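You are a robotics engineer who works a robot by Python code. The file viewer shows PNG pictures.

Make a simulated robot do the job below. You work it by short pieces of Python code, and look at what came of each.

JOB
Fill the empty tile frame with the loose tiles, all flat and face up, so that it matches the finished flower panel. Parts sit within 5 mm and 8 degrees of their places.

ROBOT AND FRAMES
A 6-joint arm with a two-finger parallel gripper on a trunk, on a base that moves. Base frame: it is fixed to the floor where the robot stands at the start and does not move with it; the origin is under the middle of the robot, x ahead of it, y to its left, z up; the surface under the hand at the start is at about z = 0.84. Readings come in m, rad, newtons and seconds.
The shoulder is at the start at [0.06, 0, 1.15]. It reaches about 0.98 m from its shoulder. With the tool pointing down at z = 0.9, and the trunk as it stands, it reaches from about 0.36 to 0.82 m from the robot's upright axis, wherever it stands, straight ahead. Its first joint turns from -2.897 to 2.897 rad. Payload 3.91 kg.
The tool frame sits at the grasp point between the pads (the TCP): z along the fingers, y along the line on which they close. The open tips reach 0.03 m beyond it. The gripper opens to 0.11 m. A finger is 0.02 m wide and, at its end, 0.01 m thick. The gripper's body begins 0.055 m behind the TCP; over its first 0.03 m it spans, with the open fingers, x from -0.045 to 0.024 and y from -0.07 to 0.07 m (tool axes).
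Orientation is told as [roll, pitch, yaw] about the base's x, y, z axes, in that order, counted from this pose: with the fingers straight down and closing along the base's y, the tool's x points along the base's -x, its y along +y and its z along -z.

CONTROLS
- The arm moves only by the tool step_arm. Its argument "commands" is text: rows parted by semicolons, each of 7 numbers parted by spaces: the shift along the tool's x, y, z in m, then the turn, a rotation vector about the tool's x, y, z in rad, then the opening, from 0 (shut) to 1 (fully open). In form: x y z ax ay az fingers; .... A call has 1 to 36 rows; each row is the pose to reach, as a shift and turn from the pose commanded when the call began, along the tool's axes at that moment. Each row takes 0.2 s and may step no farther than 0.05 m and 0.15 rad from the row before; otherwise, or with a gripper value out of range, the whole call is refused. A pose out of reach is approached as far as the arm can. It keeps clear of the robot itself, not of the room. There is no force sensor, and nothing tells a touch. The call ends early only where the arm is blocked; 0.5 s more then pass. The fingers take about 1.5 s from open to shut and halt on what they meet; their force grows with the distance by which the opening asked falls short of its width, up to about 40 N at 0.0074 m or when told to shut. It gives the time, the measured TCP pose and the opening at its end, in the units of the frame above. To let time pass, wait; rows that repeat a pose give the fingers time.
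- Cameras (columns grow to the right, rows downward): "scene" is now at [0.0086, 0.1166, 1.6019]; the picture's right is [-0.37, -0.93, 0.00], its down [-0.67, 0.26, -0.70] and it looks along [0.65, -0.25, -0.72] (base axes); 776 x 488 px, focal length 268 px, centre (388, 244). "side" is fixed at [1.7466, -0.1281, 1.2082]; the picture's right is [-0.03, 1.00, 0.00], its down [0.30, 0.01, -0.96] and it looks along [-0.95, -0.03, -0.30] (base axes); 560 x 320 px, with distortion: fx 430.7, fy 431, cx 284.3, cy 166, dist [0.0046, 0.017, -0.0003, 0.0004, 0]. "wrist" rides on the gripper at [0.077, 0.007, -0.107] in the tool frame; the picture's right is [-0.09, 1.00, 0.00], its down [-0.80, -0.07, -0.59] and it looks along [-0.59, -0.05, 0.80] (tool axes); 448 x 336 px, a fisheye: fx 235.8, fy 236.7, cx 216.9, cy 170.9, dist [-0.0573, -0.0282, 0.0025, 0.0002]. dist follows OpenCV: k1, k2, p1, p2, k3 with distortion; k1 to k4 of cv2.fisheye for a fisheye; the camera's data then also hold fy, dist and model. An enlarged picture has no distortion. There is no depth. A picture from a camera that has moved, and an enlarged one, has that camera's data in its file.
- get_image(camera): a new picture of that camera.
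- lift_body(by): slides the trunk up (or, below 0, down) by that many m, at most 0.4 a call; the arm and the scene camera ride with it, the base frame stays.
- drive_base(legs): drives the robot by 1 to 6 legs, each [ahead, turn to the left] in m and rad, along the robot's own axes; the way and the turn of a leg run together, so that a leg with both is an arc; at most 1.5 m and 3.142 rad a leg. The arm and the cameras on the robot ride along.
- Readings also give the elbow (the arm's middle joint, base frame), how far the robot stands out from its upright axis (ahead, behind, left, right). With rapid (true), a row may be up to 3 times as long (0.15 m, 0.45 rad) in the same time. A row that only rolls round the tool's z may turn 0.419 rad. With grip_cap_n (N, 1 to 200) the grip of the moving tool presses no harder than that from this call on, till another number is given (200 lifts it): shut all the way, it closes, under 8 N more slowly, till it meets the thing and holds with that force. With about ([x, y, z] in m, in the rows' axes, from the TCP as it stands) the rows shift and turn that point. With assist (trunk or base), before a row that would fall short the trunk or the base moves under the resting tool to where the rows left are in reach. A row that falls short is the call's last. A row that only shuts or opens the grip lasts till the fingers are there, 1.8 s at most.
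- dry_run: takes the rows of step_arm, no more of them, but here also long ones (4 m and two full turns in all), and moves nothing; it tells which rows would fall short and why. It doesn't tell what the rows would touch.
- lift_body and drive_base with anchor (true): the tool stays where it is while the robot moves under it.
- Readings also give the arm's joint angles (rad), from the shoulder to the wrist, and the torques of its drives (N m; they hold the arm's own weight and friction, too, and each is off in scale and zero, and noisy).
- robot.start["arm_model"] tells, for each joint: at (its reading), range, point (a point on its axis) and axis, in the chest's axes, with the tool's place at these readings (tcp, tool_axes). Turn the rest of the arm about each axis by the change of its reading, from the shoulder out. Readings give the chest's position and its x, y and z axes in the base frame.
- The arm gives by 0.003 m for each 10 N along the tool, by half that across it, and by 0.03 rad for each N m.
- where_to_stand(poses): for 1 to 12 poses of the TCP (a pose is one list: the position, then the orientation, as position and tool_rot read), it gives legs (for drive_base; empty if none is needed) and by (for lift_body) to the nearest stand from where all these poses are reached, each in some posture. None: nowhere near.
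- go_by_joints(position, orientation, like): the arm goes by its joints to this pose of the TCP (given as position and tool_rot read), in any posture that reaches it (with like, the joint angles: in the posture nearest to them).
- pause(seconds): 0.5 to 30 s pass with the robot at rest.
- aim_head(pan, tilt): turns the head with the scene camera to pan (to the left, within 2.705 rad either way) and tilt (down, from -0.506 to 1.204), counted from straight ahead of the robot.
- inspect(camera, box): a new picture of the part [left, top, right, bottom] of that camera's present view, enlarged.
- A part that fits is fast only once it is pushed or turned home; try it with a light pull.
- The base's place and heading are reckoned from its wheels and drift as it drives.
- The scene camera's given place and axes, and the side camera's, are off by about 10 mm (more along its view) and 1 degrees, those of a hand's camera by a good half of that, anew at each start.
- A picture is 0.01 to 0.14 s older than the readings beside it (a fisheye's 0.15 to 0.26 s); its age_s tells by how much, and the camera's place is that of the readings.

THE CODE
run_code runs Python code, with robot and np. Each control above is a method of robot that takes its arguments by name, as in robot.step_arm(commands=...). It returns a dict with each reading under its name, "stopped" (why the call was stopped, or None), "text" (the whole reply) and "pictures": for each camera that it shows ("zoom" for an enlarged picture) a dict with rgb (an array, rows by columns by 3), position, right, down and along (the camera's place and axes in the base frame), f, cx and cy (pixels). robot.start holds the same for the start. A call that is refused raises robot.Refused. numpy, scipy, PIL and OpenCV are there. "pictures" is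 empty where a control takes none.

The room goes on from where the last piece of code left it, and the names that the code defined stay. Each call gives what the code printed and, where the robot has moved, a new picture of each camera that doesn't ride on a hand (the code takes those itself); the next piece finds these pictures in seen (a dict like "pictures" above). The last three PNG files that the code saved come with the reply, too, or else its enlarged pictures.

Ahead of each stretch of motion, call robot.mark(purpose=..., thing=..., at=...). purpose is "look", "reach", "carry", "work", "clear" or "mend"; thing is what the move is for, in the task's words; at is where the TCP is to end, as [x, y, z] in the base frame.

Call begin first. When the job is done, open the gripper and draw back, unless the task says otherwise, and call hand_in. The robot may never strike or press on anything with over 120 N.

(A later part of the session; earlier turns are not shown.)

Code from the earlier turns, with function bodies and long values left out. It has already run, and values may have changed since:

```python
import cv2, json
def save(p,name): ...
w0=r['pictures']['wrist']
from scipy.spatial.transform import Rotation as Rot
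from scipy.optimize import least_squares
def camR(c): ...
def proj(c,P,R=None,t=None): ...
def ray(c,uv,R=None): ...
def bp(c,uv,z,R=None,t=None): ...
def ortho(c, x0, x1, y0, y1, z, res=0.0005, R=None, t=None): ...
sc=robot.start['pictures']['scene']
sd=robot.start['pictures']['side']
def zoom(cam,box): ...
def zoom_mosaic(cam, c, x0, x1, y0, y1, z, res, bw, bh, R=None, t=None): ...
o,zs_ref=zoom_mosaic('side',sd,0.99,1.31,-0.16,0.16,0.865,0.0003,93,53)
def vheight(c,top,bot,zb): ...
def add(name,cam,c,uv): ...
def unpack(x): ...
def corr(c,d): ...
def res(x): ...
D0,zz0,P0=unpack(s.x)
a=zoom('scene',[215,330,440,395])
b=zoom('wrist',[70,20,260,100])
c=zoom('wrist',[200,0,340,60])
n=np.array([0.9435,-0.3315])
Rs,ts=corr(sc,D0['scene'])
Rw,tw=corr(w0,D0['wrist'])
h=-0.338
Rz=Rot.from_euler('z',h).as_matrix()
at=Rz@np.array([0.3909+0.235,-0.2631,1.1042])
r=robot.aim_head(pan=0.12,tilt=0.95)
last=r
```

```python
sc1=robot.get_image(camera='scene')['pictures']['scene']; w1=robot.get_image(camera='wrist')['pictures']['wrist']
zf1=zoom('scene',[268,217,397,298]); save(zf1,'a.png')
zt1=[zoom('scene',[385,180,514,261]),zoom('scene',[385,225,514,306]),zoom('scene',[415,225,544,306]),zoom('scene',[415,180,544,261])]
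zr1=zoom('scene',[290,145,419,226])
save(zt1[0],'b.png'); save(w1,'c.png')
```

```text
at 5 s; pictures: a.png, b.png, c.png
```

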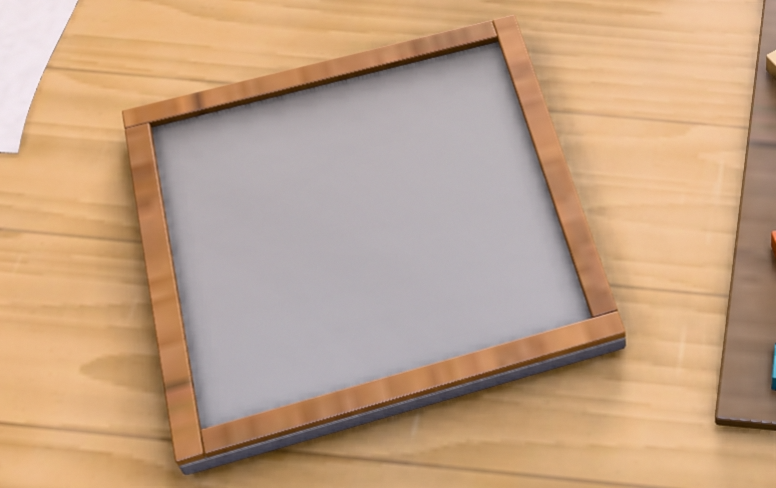

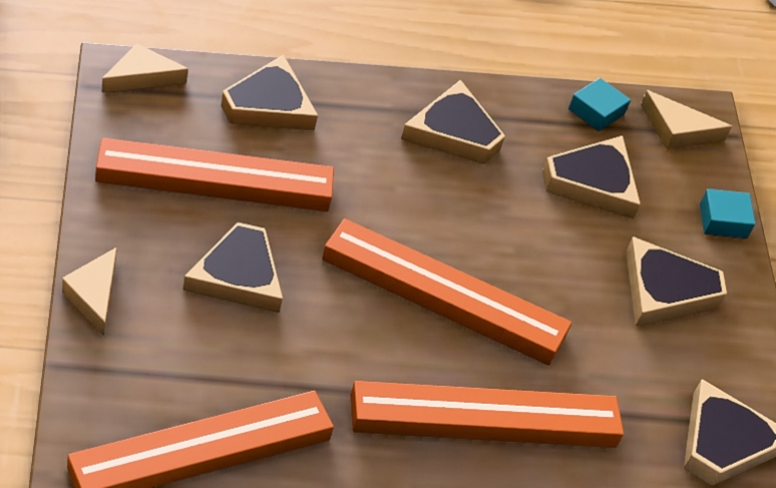

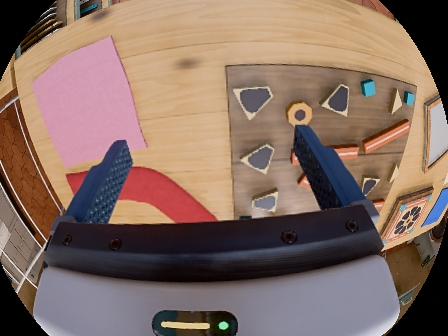

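```python
def ortho_l(pics,T,x0,x1,y0,y1,z,res,pose=None):
    # T=(cx,cy,yaw): local frame. picture up=+x local, right=-y local ; pics list of zooms; pose(c)->(R,t)
    xs=x1-(np.arange(int(round((x1-x0)/res)))+0.5)*res; ys=y1-(np.arange(int(round((y1-y0)/res)))+0.5)*res
    X,Y=np.meshgrid(xs,ys,indexing='ij'); c_,s_=np.cos(T[2]),np.sin(T[2])
    P=np.stack([T[0]+c_*X-s_*Y,T[1]+s_*X+c_*Y,np.full_like(X,z)],-1)
    out=np.zeros(X.shape+(3,),np.uint8); done=np.zeros(X.shape,bool)
    for zz in pics:
        R,t=pose(zz) if pose else (None,None)
        q=proj(zz,P,R,t).astype(np.float32); h,w=zz['rgb'].shape[:2]
        front=((P-(zz['position'] if t is None else t))@(camR(zz) if R is None else R))[...,2]>0
        ok=(q[...,0]>2)&(q[...,0]<w-3)&(q[...,1]>2)&(q[...,1]<h-3)&~done&front
        im=cv2.remap(zz['rgb'],q[...,0],q[...,1],cv2.INTER_CUBIC); out[ok]=im[ok]; done|=ok
    return out
side_pose=lambda c: corr(c,D0['side'])
Tref=(1.1422,-0.0053,np.radians(-16.8))
o=ortho_l(zs_ref,Tref,-0.125,0.125,-0.125,0.125,0.867,0.0002,side_pose); save(o,'a.png')
```

```text
at 5 s; pictures: a.png
```

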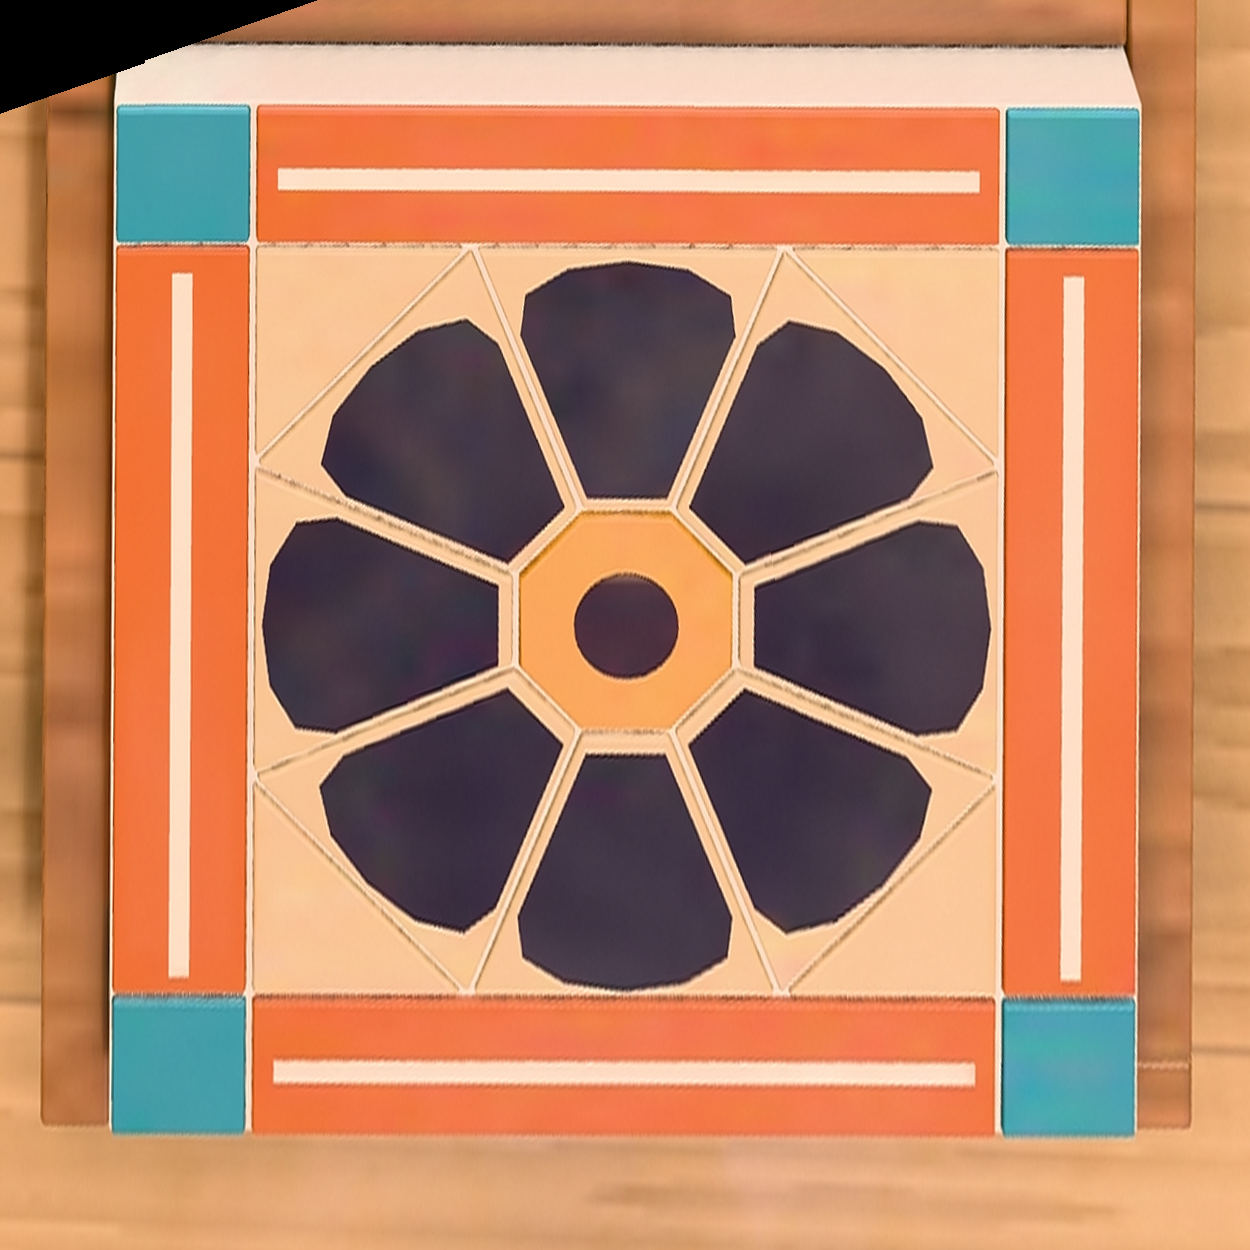

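```python
fl=zoom('wrist',[85,125,160,200]); fr=zoom('wrist',[275,112,350,187])
def up(im,k): return cv2.resize(im,None,fx=k,fy=k,interpolation=cv2.INTER_CUBIC)
def gam(im,g=0.6): return (255*(im/255.)**g).astype(np.uint8)
save(np.hstack([up(gam(fl['rgb']),1.6),up(gam(fr['rgb']),1.6)]),'a.png')
print(fl['f'],fl['cx'],fl['cy'],fr['f'],fr['cx'],fr['cy'],fl['rgb'].shape)
uv=proj(sd,np.array(last['position']),*side_pose(sd)); print(uv)
fs=zoom('side',[uv[0]-46,uv[1]-35,uv[0]+47,uv[1]+18]); save(up(gam(fs['rgb']),2),'b.png')
uv=proj(sc1,np.array(last['position'])); print(uv)
fs2=zoom('scene',[uv[0]-60,uv[1]-45,uv[0]+69,uv[1]+36]); save(gam(fs2['rgb']),'c.png')
```

```text
1095.9 718.9 270.2 1065.7 -269.6 340.0 (448, 448, 3)
[186.5999  72.3036]
[599.9295 249.0643]
at 5 s; pictures: a.png, b.png, c.png
```

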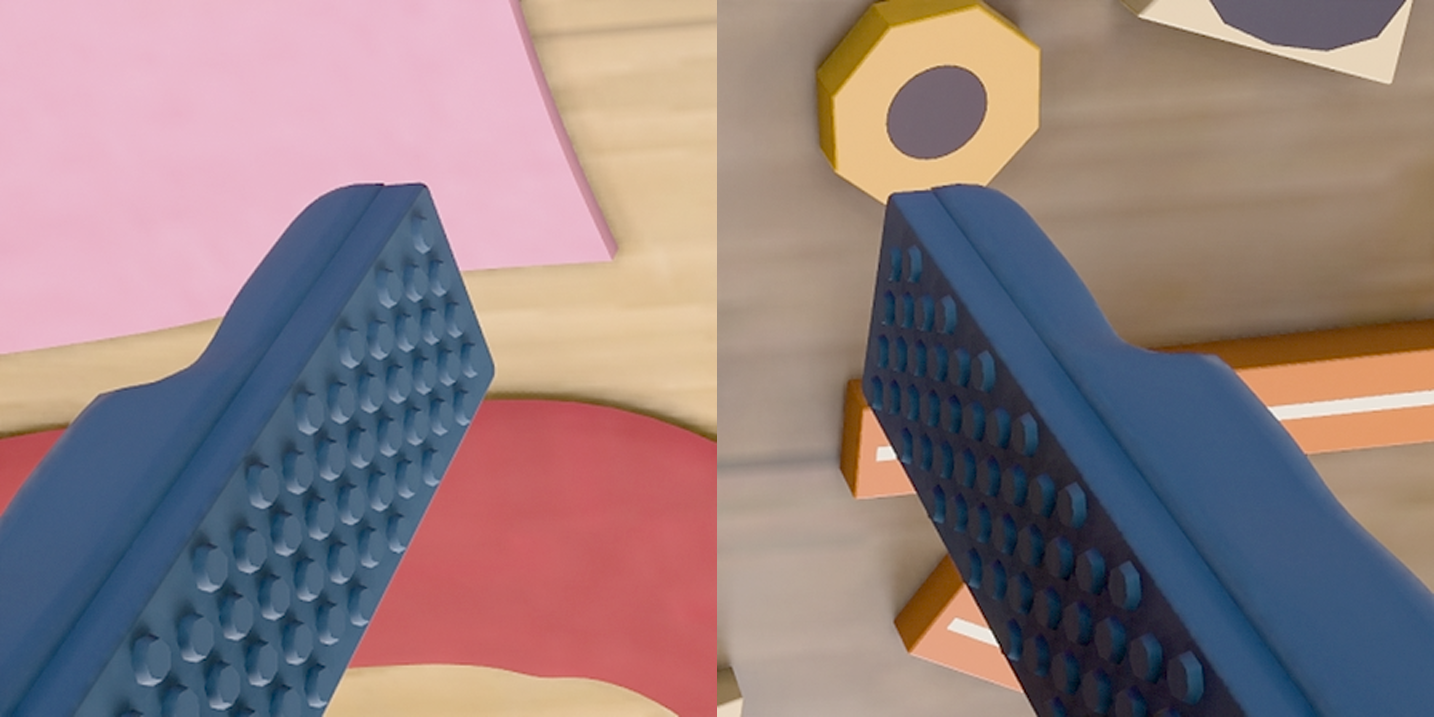

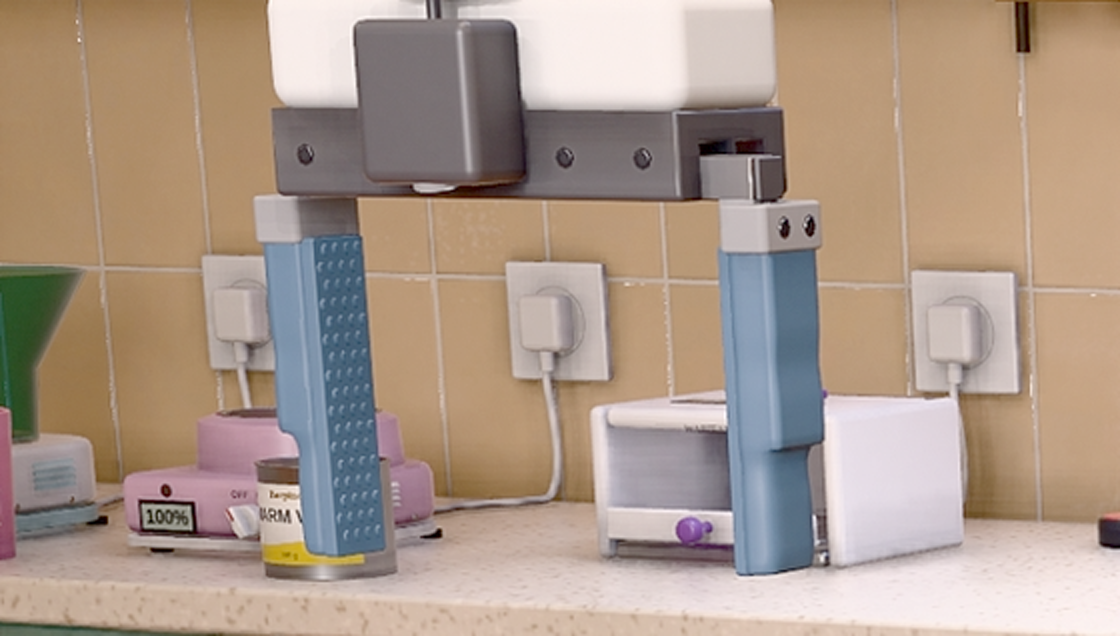

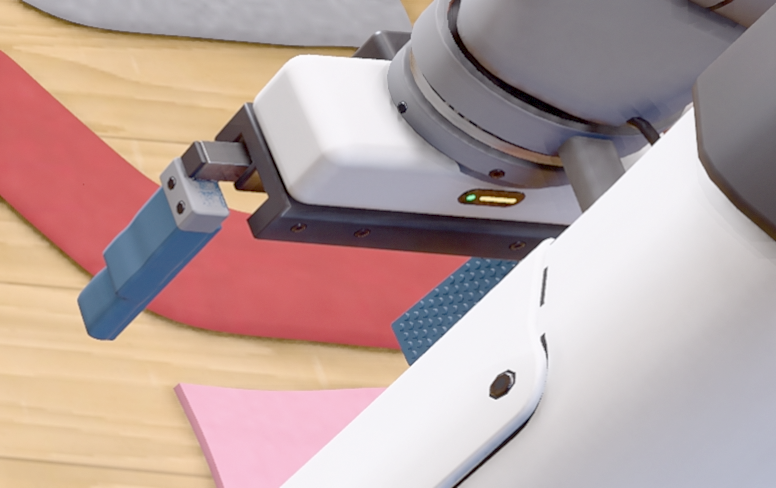

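```python
R0=np.diag([-1.,1,-1])
def toolR(rpy): return Rot.from_euler('xyz',rpy).as_matrix()@R0
def T_of(p,R):
    T=np.eye(4); T[:3,:3]=R; T[:3,3]=p; return T
def camT(c): return T_of(np.array(c['position']),camR(c))
Ta=T_of(robot.start['position'],toolR(robot.start['tool_rot'])); Tb=T_of(last['position'],toolR(last['tool_rot']))
print(np.linalg.inv(Ta)@camT(w0)); print(np.linalg.inv(Tb)@camT(w1))
g=robot.get_image(camera='wrist'); print(g['text']); print(g['pictures']['wrist']['position'],w1['position'],fl['position'])
print(sc1['position'],sc1['right'],sc1['along'])
print(np.linalg.inv(camT(w0))@np.eye(4)); print(camT(w1)@np.linalg.inv(camT(w0)))
```

```text
[[-0.0871 -0.801  -0.5923  0.0787]
 [ 0.9962 -0.0706 -0.0511  0.0061]
 [-0.0009 -0.5945  0.8041 -0.1062]
 [ 0.      0.      0.      1.    ]]
[[-0.0889 -0.8006 -0.5925  0.0776]
 [ 0.996  -0.0716 -0.0526  0.0078]
 [-0.0003 -0.5948  0.8038 -0.1063]
 [ 0.      0.      0.      1.    ]]
taken
[ 0.4292 -0.4274  1.2101] [ 0.4292 -0.4274  1.2101] [ 0.4292 -0.4274  1.2101]
[0.2803 0.0684 1.5889] [-0.2259 -0.9741  0.    ] [ 0.5667 -0.1314 -0.8134]
[[ 0.0871  0.9962 -0.0001  0.2289]
 [ 0.801  -0.07    0.5946 -0.9877]
 [ 0.5923 -0.0519 -0.804   0.7749]
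 [ 0.      0.      0.      1.    ]]
[[ 0.9401  0.3408 -0.0008  0.2242]
 [-0.3408  0.9401 -0.0012 -0.0781]
 [ 0.0004  0.0014  1.     -0.0001]
 [ 0.      0.      0.      1.    ]]
at 5 s; pictures: none, as the robot has not moved
```

```python
import time
from scipy.ndimage import map_coordinates, gaussian_filter
def Tinv(T):
    o=np.eye(4); o[:3,:3]=T[:3,:3].T; o[:3,3]=-T[:3,:3].T@T[:3,3]; return o
def xf(T,P): return np.asarray(P,float)@T[:3,:3].T+T[:3,3]
def dT(d): return T_of(d[:3],Rot.from_rotvec(d[3:6]).as_matrix())
def Tpl(x,y,yaw,z=0): return T_of([x,y,z],Rot.from_euler('z',yaw).as_matrix())
def pj(pic,Pc): return proj(pic,Pc,np.eye(3),np.zeros(3))
def prism(poly,z0,z1):
    # convex polygon (ccw) -> half spaces n.p<=d
    poly=np.array(poly); e=np.roll(poly,-1,0)-poly; nn=np.c_[e[:,1],-e[:,0]]; nn/=np.linalg.norm(nn,axis=1)[:,None]
    N=np.r_[np.c_[nn,np.zeros(len(nn))],[[0,0,1],[0,0,-1]]]; d=np.r_[(nn*poly).sum(1),z1,-z0]; return N,d
def box(x0,x1,y0,y1,z0,z1): return prism([[x0,y0],[x1,y0],[x1,y1],[x0,y1]],z0,z1)
def hidden(Pc,occ):
    # Pc in camera frame; occ list of (T_cam_obj,(N,d),grow)
    h=np.zeros(len(Pc),bool)
    for T,(N,d),gr in occ:
        Ti=Tinv(T); o=Ti[:3,3]; D=xf(Ti,Pc)-o
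        den=D@N.T; num=(d+gr)-N@o
        with np.errstate(divide='ignore',invalid='ignore'): tt=num/den
        tin=np.where(den<0,tt,-np.inf).max(1); tout=np.where(den>0,tt,np.inf).min(1)
        h|=(tin<tout)&(tin<1)&(tout>0)
    return h
def smooth(pic):
    if '_s' not in pic: pic['_s']=np.stack([gaussian_filter(pic['rgb'][...,k].astype(np.float32),0.7) for k in range(3)],-1)
    return pic['_s']
def measure(pic,Tco,edges,search,occ=(),step=0.0015,trim=0.0012,minmag=2.0):
    # edges: list of (P0,P1,tag). returns local pts, observed px, normals, tags
    im=smooth(pic); H,W=im.shape[:2]; out=[[],[],[],[],[]]
    for ei,(A,B,tag) in enumerate(edges):
        A=np.array(A,float);B=np.array(B,float); L=np.linalg.norm(B-A)
        if L<2*trim+1e-4: continue
        s=np.linspace(trim/L,1-trim/L,max(2,int((L-2*trim)/step)+1)); P=A+s[:,None]*(B-A); Pc=xf(Tco,P)
        uv=pj(pic,Pc); tg=pj(pic,xf(Tco,P+(B-A)/L*1e-4))-uv; tg/=np.linalg.norm(tg,axis=1)[:,None]; nr=np.c_[tg[:,1],-tg[:,0]]
        spx=search*pic['f']/np.abs(Pc[:,2]).mean(); spx=max(spx,2.0); m=spx+4
        ok=(uv[:,0]>m)&(uv[:,0]<W-m)&(uv[:,1]>m)&(uv[:,1]<H-m)&(Pc[:,2]>0)
        if len(occ): ok&=~hidden(Pc,occ)
        if not ok.any(): continue
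        P,uv,tg,nr=P[ok],uv[ok],tg[ok],nr[ok]
        o=np.arange(-np.ceil(spx)-2,np.ceil(spx)+2.01,0.5)
        q=uv[:,None,None,:]+o[None,:,None,None]*nr[:,None,None,:]+np.arange(-2,3)[None,None,:,None]*tg[:,None,None,:]
        pr=np.stack([map_coordinates(im[...,k],[q[...,1]-PIX,q[...,0]-PIX],order=1,mode='nearest').mean(2) for k in range(3)],-1)
        gr=(pr[:,4:]-pr[:,:-4])/2; oo=o[2:-2]; mag=np.linalg.norm(gr,axis=2)
        if isinstance(tag,tuple):   # colour direction from inside to outside
            mag=np.maximum(gr@np.array(tag[1])*tag[2],0)
        k=np.argmax(mag*np.exp(-0.5*(oo/(1.2*spx))**2),1); i=np.arange(len(k)); good=(k>0)&(k<len(oo)-1); k=np.clip(k,1,len(oo)-2)
        a_,b_,c_=mag[i,k-1],mag[i,k],mag[i,k+1]; off=oo[k]+0.5*np.clip(0.5*(a_-c_)/np.minimum(a_-2*b_+c_,-1e-6),-1,1)
        good&=b_>minmag
        for L_,v in zip(out,(P,uv+off[:,None]*nr,nr,np.full(len(P),ei),b_)): L_.append(v[good])
    if not out[0]: return None
    return [np.concatenate(v) for v in out]
PIX=0.5  # pixel centre convention: picture coordinate = index + PIX
def eres(pic,Tco,m):
    Pc=xf(Tco,m[0]); return ((pj(pic,Pc)-m[1])*m[2]).sum(1)*Pc[:,2]/pic['f']*1000   # mm
def overlay(pic,items,k=2,pts=()):
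    im=up(pic['rgb'],k).copy()
    for Tco,edges,col in items:
        for A,B,tag in edges:
            Pc=xf(Tco,np.linspace(A,B,6))
            if (Pc[:,2]<=0.01).any(): continue
            uv=pj(pic,Pc)*k-0.5
            cv2.polylines(im,[np.clip(uv*16,-1e6,1e6).astype(np.int32)],False,col,1,cv2.LINE_AA,4)
    for m in pts:
        if m is None: continue
        for u in m[1]: cv2.circle(im,tuple(((u*k-0.5)*16).astype(int).tolist()),20,(255,0,255),-1,cv2.LINE_AA,4)
    return im
Xnom=T_of([0.0775,0.007,-0.1068],(Tinv(T_of([0,0,0],toolR([0,0,0])))@camT(w0))[:3,:3])
def pad_edges(w,sgn,hw=0.01):
    y=sgn*w/2
    return [([hw,y,0.028],[hw,y,-0.01],'e'),([-hw,y,0.028],[-hw,y,-0.01],'e'),([hw,y,0.03],[-hw,y,0.03],'e')]
pk=[(fl,[0.01,-0.0548,0.03],np.array([425.5,183.5])/1.6),(fl,[-0.01,-0.0548,0.03],np.array([497,373])/1.6),(fr,[0.01,0.0548,0.03],np.array([889.5-717,193.5])/1.6),(fr,[-0.01,0.0548,0.03],np.array([862-717,393])/1.6)]
def f(x):
    X=Xnom@dT(x); return np.r_[np.concatenate([(pj(p,xf(Tinv(X),P))-uv)/1.5 for p,P,uv in pk]),x[:3]/0.004,x[3:]/0.007]
s=least_squares(f,np.zeros(6),x_scale=0.001); print(s.x,s.fun); X=Xnom@dT(s.x); print(X)
ms=[measure(p,Tinv(X),pad_edges(0.1096,sg),0.0008) for p,sg in ((fl,-1),(fr,1))]
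save(np.hstack([gam(overlay(p,[(Tinv(X),pad_edges(0.1096,sg),(0,255,0))],2,[m])) for p,sg,m in ((fl,-1,ms[0]),(fr,1,ms[1]))]),'a.png')
```

```text
[ 0.0036 -0.0027  0.0081 -0.006   0.0039  0.0039] [-0.3385 -1.7807  1.1321  1.6633 -0.2784 -1.5073 -0.4116  1.8625  0.8881 -0.6751  2.0347 -0.8553  0.5586  0.5554]
[[-0.0879 -0.7971 -0.5974  0.0745]
 [ 0.9961 -0.0736 -0.0484  0.0103]
 [-0.0054 -0.5994  0.8004 -0.0987]
 [ 0.      0.      0.      1.    ]]
at 5 s; pictures: a.png
```

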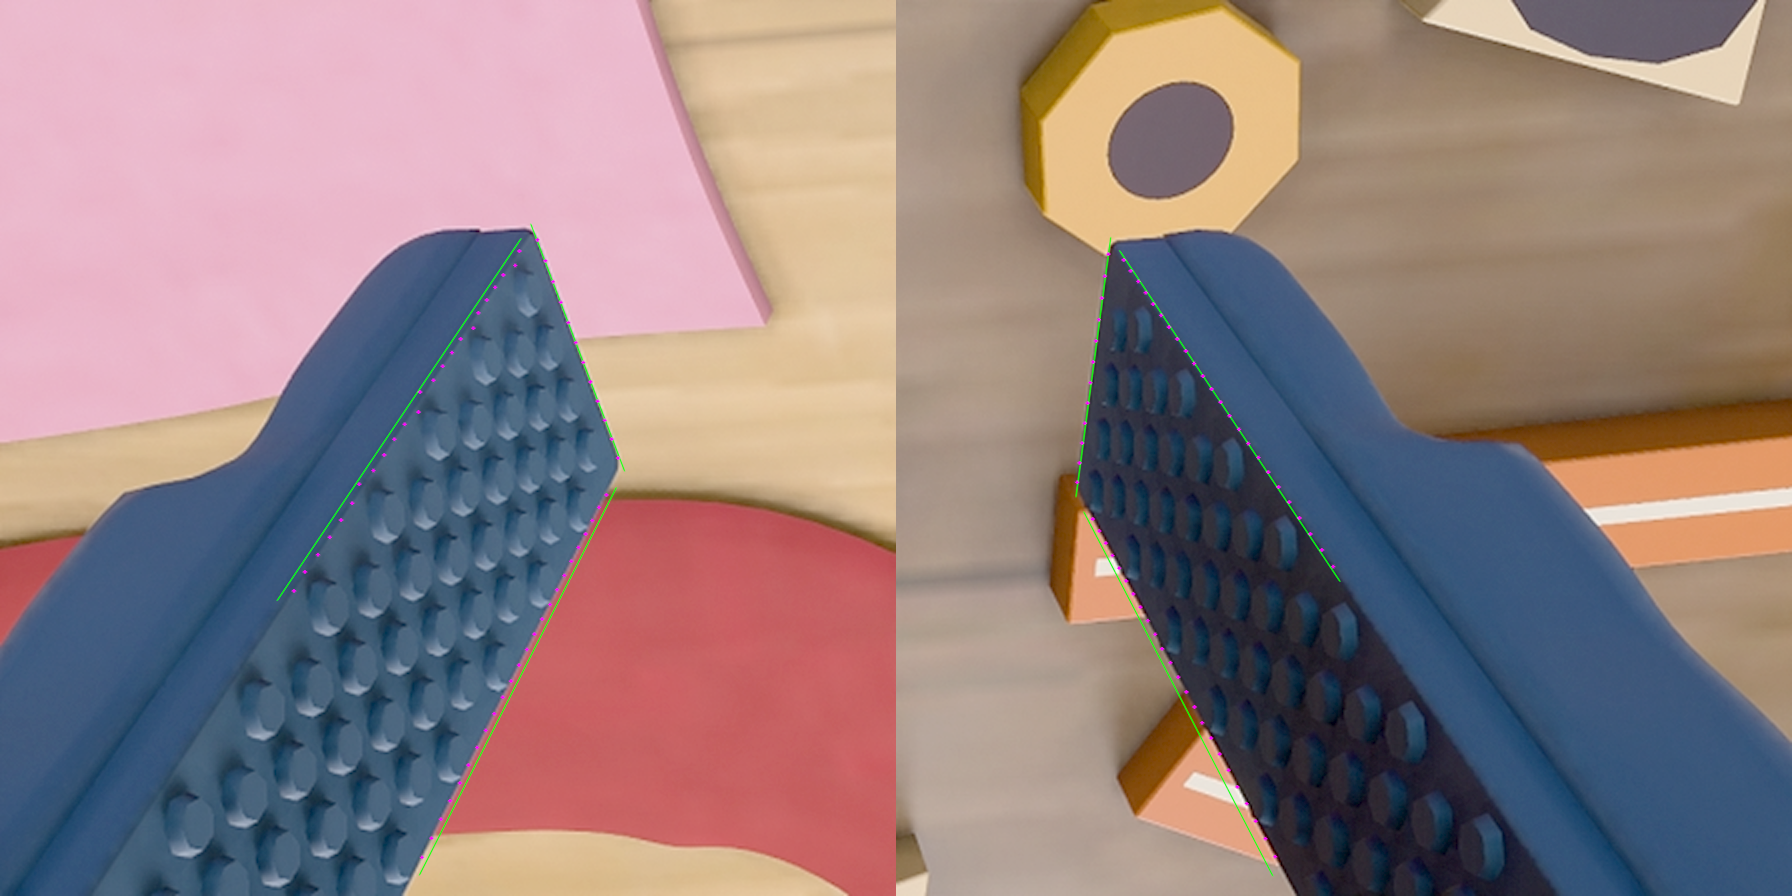

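```python
t225=np.tan(np.pi/8)
DIM=dict(a=0.07485,b=0.0279,g=0.0013,c=0.02195,h=0.0133,fin=0.1036,fout=0.1178,rim=0.0055,base=0.0115)
def shape(kind,D=None):
    D=D or DIM; a,b,g,c=D['a'],D['b'],D['g'],D['c']
    if kind=='S': s=(b-g)/2; return np.array([[s,-s],[s,s],[-s,s],[-s,-s]])
    if kind=='B': s=(b-g)/2; l=a-g/2; return np.array([[s,-l],[s,l],[-s,l],[-s,-l]])
    if kind=='T': hh=((a-g/2)*2**.5-(a+g/2)); return np.array([[hh/2,0],[-hh/2,hh],[-hh/2,-hh]])
    if kind=='P':
        x0,x1=c+g/2,a-g/2; m=(x0+x1)/2; e=g/2/np.cos(np.pi/8)
        return np.array([[x1-m,-(x1*t225-e)],[x1-m,x1*t225-e],[x0-m,x0*t225-e],[x0-m,-(x0*t225-e)]])
    if kind=='C':
        rr=(c-g/2)/np.cos(np.pi/8); an=np.pi/8+np.arange(8)*np.pi/4; return np.c_[rr*np.cos(an),rr*np.sin(an)]
def loop(poly,z,tag): return [(np.r_[poly[i],z],np.r_[poly[(i+1)%len(poly)],z],tag) for i in range(len(poly))]
def tile_edges(kind,Tco=None,bottom=False,D=None):
    D=D or DIM; p=shape(kind,D); E=loop(p,0,'top')
    if bottom and Tco is not None:
        o=Tinv(Tco)[:3,3]; N,d=prism(p,-D['h'],0)
        for i,e in enumerate(loop(p,-D['h'],'bot')):
            if (N[i]@o-d[i])/np.linalg.norm(o)>0.12: E.append(e)
    return E
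def tile_body(kind): return prism(shape(kind),-DIM['h'],0)
def sq(s): return np.array([[s,-s],[s,s],[-s,s],[-s,-s]])
def frame_edges(D=None): D=D or DIM; return loop(sq(D['fin']),0,'in')+loop(sq(D['fout']),0,'out')
px=lambda c,r: np.array([1.12-r*0.0006,0.02-c*0.0006])
def from2(pin,pout): m=(pin+pout)/2; d=pout-pin; return np.array([m[0],m[1],np.arctan2(d[1],d[0])])
mid=lambda A,B:(px(*A)+px(*B))/2
tiles={}
for n_,V,A,B in (('T1',(381,103),(332,149),(428,153)),('T2',(909,366),(917,298),(977,368)),('T3',(218,414),(281,387),(243,477)),('T4',(218,742),(283,723),(239,807))):
    tiles[n_]=from2(mid(A,B),px(*V))
for n_,a1,a2,b1,b2 in (('P1',(456,196),(457,225),(540,157),(545,254)),('P2',(731,322),(707,343),(720,235),(632,287)),('P3',(765,367),(755,395),(856,353),(829,451)),('P4',(868,555),(856,585),(803,491),(766,586)),('P5',(413,381),(438,395),(337,440),(422,488)),('P6',(454,860),(479,878),(482,773),(558,835)),('P7',(686,909),(692,939),(770,866),(777,964)),('P8',(733,750),(751,775),(785,674),(837,757))):
    tiles[n_]=from2(mid(a1,a2),mid(b1,b2))
for n_,A,B in (('B1',(305,259),(520,348)),('B2',(509,423),(672,593)),('B3',(177,643),(411,628)),('B4',(457,626),(682,694))):
    tiles[n_]=from2(px(*A),px(*B))+[0,0,np.pi/2]
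for n_,C,A,B in (('S1',(162,753),(136,771),(147,728)),('S2',(373,839),(352,861),(351,817)),('S3',(858,296),(849,325),(831,285)),('S4',(921,475),(892,489),(909,447))):
    tiles[n_]=np.r_[px(*C),from2(px(*A),px(*B))[2]]
tiles['C']=np.r_[px(629,828),from2(px(610,860),px(598,835))[2]]
fc=np.array([P0[k] for k in ('f1','f2','f3','f4')]); frame=np.r_[fc.mean(0),from2((fc[2]+fc[3])/2,(fc[0]+fc[1])/2)[2]]
print(frame,{k:v.round(3).tolist() for k,v in tiles.items()})
Rs,ts=corr(sc,D0['scene']); Msc=Tinv(camT(sc))@T_of(ts,Rs)
Tsc=camT(sc1)@Msc
save(overlay(zt1[0],[(Tinv(Tsc)@Tpl(*v,0.860),tile_edges(k[0]),(0,255,0)) for k,v in tiles.items()],1),'a.png')
save(overlay(zf1,[(Tinv(Tsc)@Tpl(*frame,0.858),frame_edges(),(0,255,0))],1),'b.png')
wz1=[zoom('wrist',[225,70,300,145]),zoom('wrist',[275,70,350,145]),zoom('wrist',[225,135,300,210]),zoom('wrist',[345,65,420,140])]
Tw=camT(w1)@Tinv(Xnom)@X
save(np.hstack([overlay(z_,[(Tinv(Tw)@Tpl(*v,0.860),tile_edges(k[0]),(0,255,0)) for k,v in tiles.items()],1) for z_ in wz1]),'c.png')
```

```text
[0.8099 0.1378 0.0894] {'T1': [1.044, -0.208, -0.021], 'T2': [0.91, -0.537, 2.286], 'T3': [0.866, -0.124, 1.182], 'T4': [0.668, -0.124, 1.08], 'P1': [0.995, -0.28, -1.513], 'P2': [0.942, -0.398, 0.541], 'P3': [0.885, -0.461, -1.82], 'P4': [0.787, -0.474, 1.185], 'P5': [0.864, -0.221, 2.597], 'P6': [0.618, -0.276, -0.689], 'P7': [0.568, -0.419, -1.465], 'P8': [0.677, -0.446, -0.973], 'B1': [0.938, -0.227, -0.392], 'B2': [0.815, -0.334, -0.806], 'B3': [0.739, -0.156, 0.064], 'B4': [0.724, -0.322, -0.293], 'S1': [0.668, -0.077, -0.25], 'S2': [0.617, -0.204, 0.023], 'S3': [0.942, -0.495, 0.423], 'S4': [0.835, -0.533, -0.385], 'C': [0.623, -0.357, 0.448]}
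at 5 s; pictures: a.png, b.png, c.png
```

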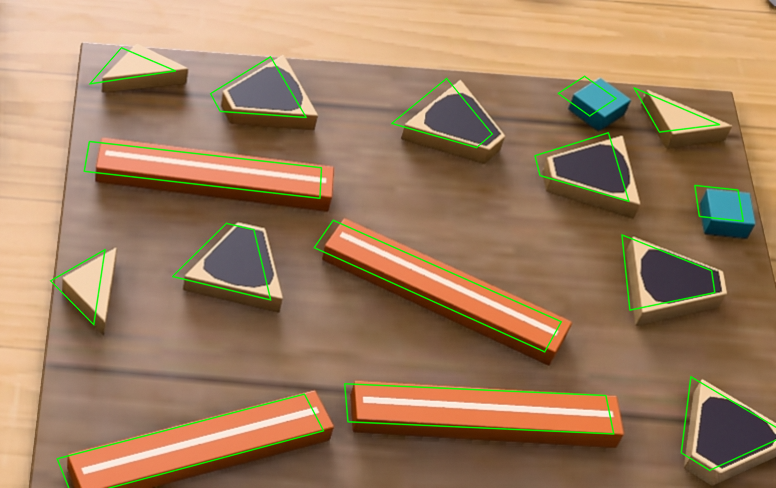

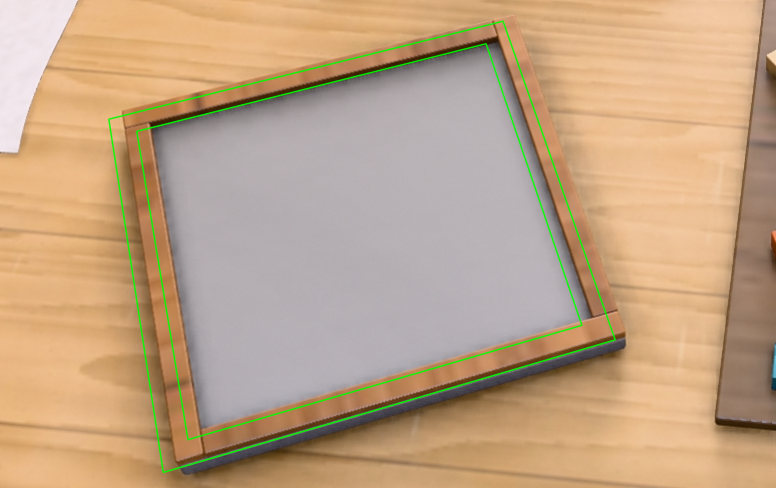

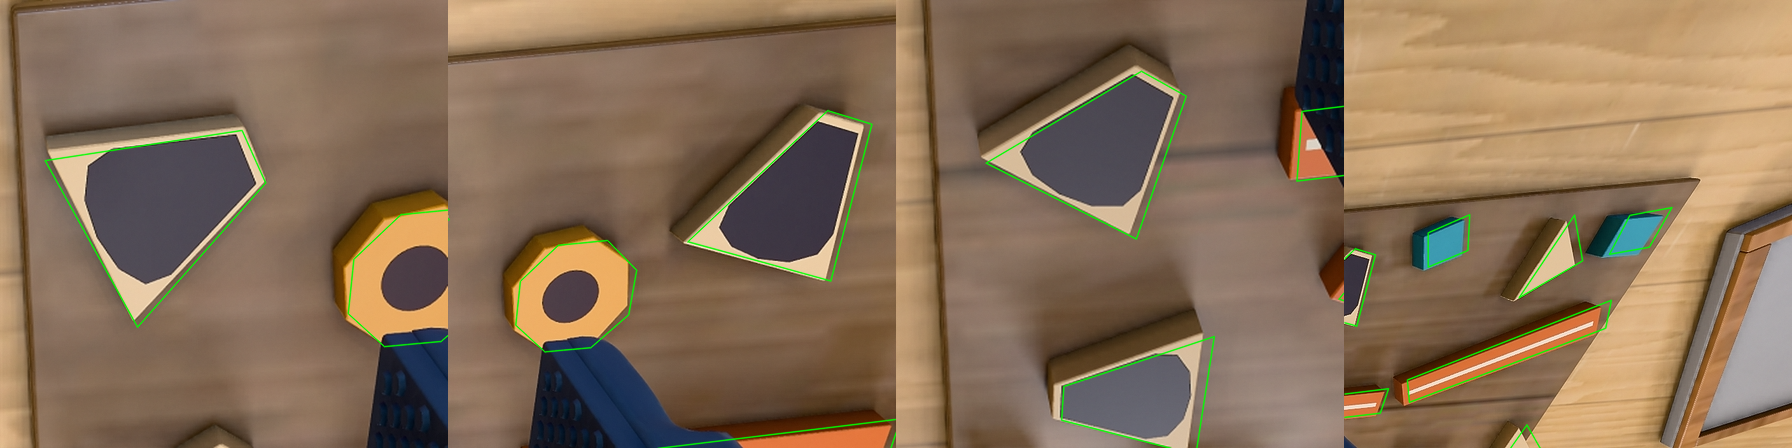

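```python
def tv(k,i,z=0.860): return xf(Tpl(*tiles[k],z),np.r_[shape(k[0])[i],0])
fo=xf(Tpl(*frame,0.858),np.c_[sq(DIM['fout']),np.zeros(4)])
pk2=[(zf1,fo[1],[122,111]),(zf1,fo[0],[514,16]),(zf1,fo[3],[626,333]),(zf1,fo[2],[175,461]),(zt1[0],tv('T1',0),[139,43]),(zt1[0],tv('P2',0),[460,80]),(zt1[0],tv('P4',0),[633,237]),(zt1[0],tv('T3',2),[116,248]),(zt1[0],tv('P8',1),[702,379])]
def f(x): return np.concatenate([pj(p,xf(Tinv(Tsc@dT(x)),P))-uv for p,P,uv in pk2]+[x/0.02])
s=least_squares(f,np.zeros(6),x_scale=0.001); print(s.x,s.fun.round(1)); Tsc=Tsc@dT(s.x)

class Bundle:
    def __init__(s): s.p={}; s.sig={}; s.mean={}; s.terms=[]; s.extra=[]
    def add(s,name,val,sig,mean=None):
        s.p[name]=np.atleast_1d(np.array(val,float)); s.sig[name]=np.broadcast_to(np.array(sig,float),s.p[name].shape).copy(); s.mean[name]=s.p[name].copy() if mean is None else np.atleast_1d(np.array(mean,float))
    def term(s,pic,deps,Tf,Ef,occ=None,sig=0.15,name='',**kw): s.terms.append(dict(pic=pic,deps=deps,Tf=Tf,Ef=Ef,occ=occ,sig=sig,name=name,kw=kw,m=None))
    def measure(s,search):
        for t in s.terms:
            T=t['Tf'](s.p); E=t['Ef'](s.p); m=measure(t['pic'],T,E,search*t.get('sf',1),t['occ'](s.p) if t['occ'] else (),**t['kw'])
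            if m is not None and len(m[0])<2: m=None
            t['m']=m
            if m is not None:
                A=np.array([e[0] for e in E])[m[3]]; B=np.array([e[1] for e in E])[m[3]]
                t['s']=((m[0]-A)*(B-A)).sum(1)/((B-A)**2).sum(1); t['nE']=len(E)
                t['w']=1/np.sqrt(np.maximum(np.bincount(m[3])[m[3]]/6,1))
    def tres(s,t,p):
        m=t['m']; E=t['Ef'](p); A=np.array([e[0] for e in E])[m[3]]; B=np.array([e[1] for e in E])[m[3]]
        return eres(t['pic'],t['Tf'](p),[A+t['s'][:,None]*(B-A)]+m[1:])
    def solve(s,c=0.2,iters=4):
        idx={}; n=0
        for k,v in s.p.items(): idx[k]=slice(n,n+len(v)); n+=len(v)
        for it in range(iters):
            Hh=np.zeros((n,n)); g=np.zeros(n)
            for k in s.p:
                w=1/s.sig[k]**2; Hh[idx[k],idx[k]]+=np.diag(w); g[idx[k]]+=w*(s.p[k]-s.mean[k])
            def acc(fun,deps,wf):
                r=fun(s.p); J=[]; ii=[]
                for k in deps:
                    for j in range(len(s.p[k])):
                        if s.sig[k][j]<1e-8: continue
                        q=dict(s.p); q[k]=s.p[k].copy(); q[k][j]+=1e-6; J.append((fun(q)-r)/1e-6); ii.append(idx[k].start+j)
                if not J: return
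                J=np.array(J).T; w=wf(r); Hh[np.ix_(ii,ii)]+=J.T@(J*w[:,None]); g[ii]+=J.T@(w*r)
            for t in s.terms:
                if t['m'] is None: continue
                cc=c*t['sig']/0.15
                acc(lambda p:s.tres(t,p),t['deps'],lambda r:t['w']**2/t['sig']**2/(1+(r/cc)**2))
            for deps,fun in s.extra: acc(fun,deps,lambda r:np.ones(len(r)))
            d=-np.linalg.solve(Hh,g)
            for k in s.p: s.p[k]=s.p[k]+d[idx[k]]
        C=np.linalg.inv(Hh); s.sd={k:np.sqrt(np.diag(C)[idx[k]]) for k in s.p}
    def run(s,sched):
        for search,c in sched: s.measure(search); s.solve(c)
    def report(s):
        for t in s.terms:
            if t['m'] is not None:
                r=s.tres(t,s.p); print(t['name'],len(r),'med %.2f'%np.median(np.abs(r)),{int(e):round(float(np.median(r[t['m'][3]==e])),2) for e in np.unique(t['m'][3])})
    def show(s,pic,k=2,pts=True):
        ts=[t for t in s.terms if t['pic'] is pic]
        return overlay(pic,[(t['Tf'](s.p),t['Ef'](s.p),(0,255,0)) for t in ts],k,[t['m'] for t in ts] if pts else ())
def inview(pic,T,mg=30):
    q=T[:3,3]
    if q[2]<=0.02: return False
    u=pj(pic,q); H,W=pic['rgb'].shape[:2]; return -mg<u[0]<W+mg and -mg<u[1]<H+mg
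B=Bundle(); B.add('sc',np.zeros(6),0.01); B.add('dim',[DIM[k] for k in 'abgc'],[0.0005,0.0005,0.0003,0.0005]); B.add('fd',[DIM['fin'],DIM['fout']],0.001)
def Dp(p):
    D=dict(DIM); D.update(zip('abgc',p['dim'])); D['fin'],D['fout']=p['fd']; return D
for k,v in tiles.items():
    B.add(k,v,[0.002,0.002,0.05])
    for z_ in zt1:
        Tf=lambda p,k=k:Tinv(Tsc@dT(p['sc']))@Tpl(*p[k],0.860)
        if inview(z_,Tf(B.p),-10): B.term(z_,['sc',k,'dim'],Tf,lambda p,k=k:tile_edges(k[0],D=Dp(p)),sig=0.4,name=k,step=0.003,trim=0.002)
B.add('F',frame,[0.002,0.002,0.02]); B.term(zf1,['sc','F','fd'],lambda p:Tinv(Tsc@dT(p['sc']))@Tpl(*p['F'],0.858),lambda p:frame_edges(Dp(p)),sig=0.4,name='F',step=0.004)
B.run([(0.002,0.6),(0.0015,0.3),(0.001,0.2)]); print(B.p['sc'],B.p['dim'],B.p['fd'])
save(B.show(zt1[0],2),'a.png'); save(B.show(zt1[1],2),'b.png'); save(B.show(zf1,2),'c.png')
```

```text
[-0.0021  0.0001 -0.0023 -0.0025 -0.0046 -0.0098] [ 0.8 -1.6  1.9 -0.4 -0.8  1.3 -0.3  0.5 -3.8  2.2  0.1 -1.2  1.1 -0.1  1.1 -1.2 -0.3  0.4 -0.1  0.  -0.1 -0.1 -0.2 -0.5]
[ 0.0023  0.0003  0.0003  0.0005 -0.0023  0.0014] [0.0749 0.0278 0.0012 0.0219] [0.1042 0.1178]
at 5 s; pictures: a.png, b.png, c.png
```

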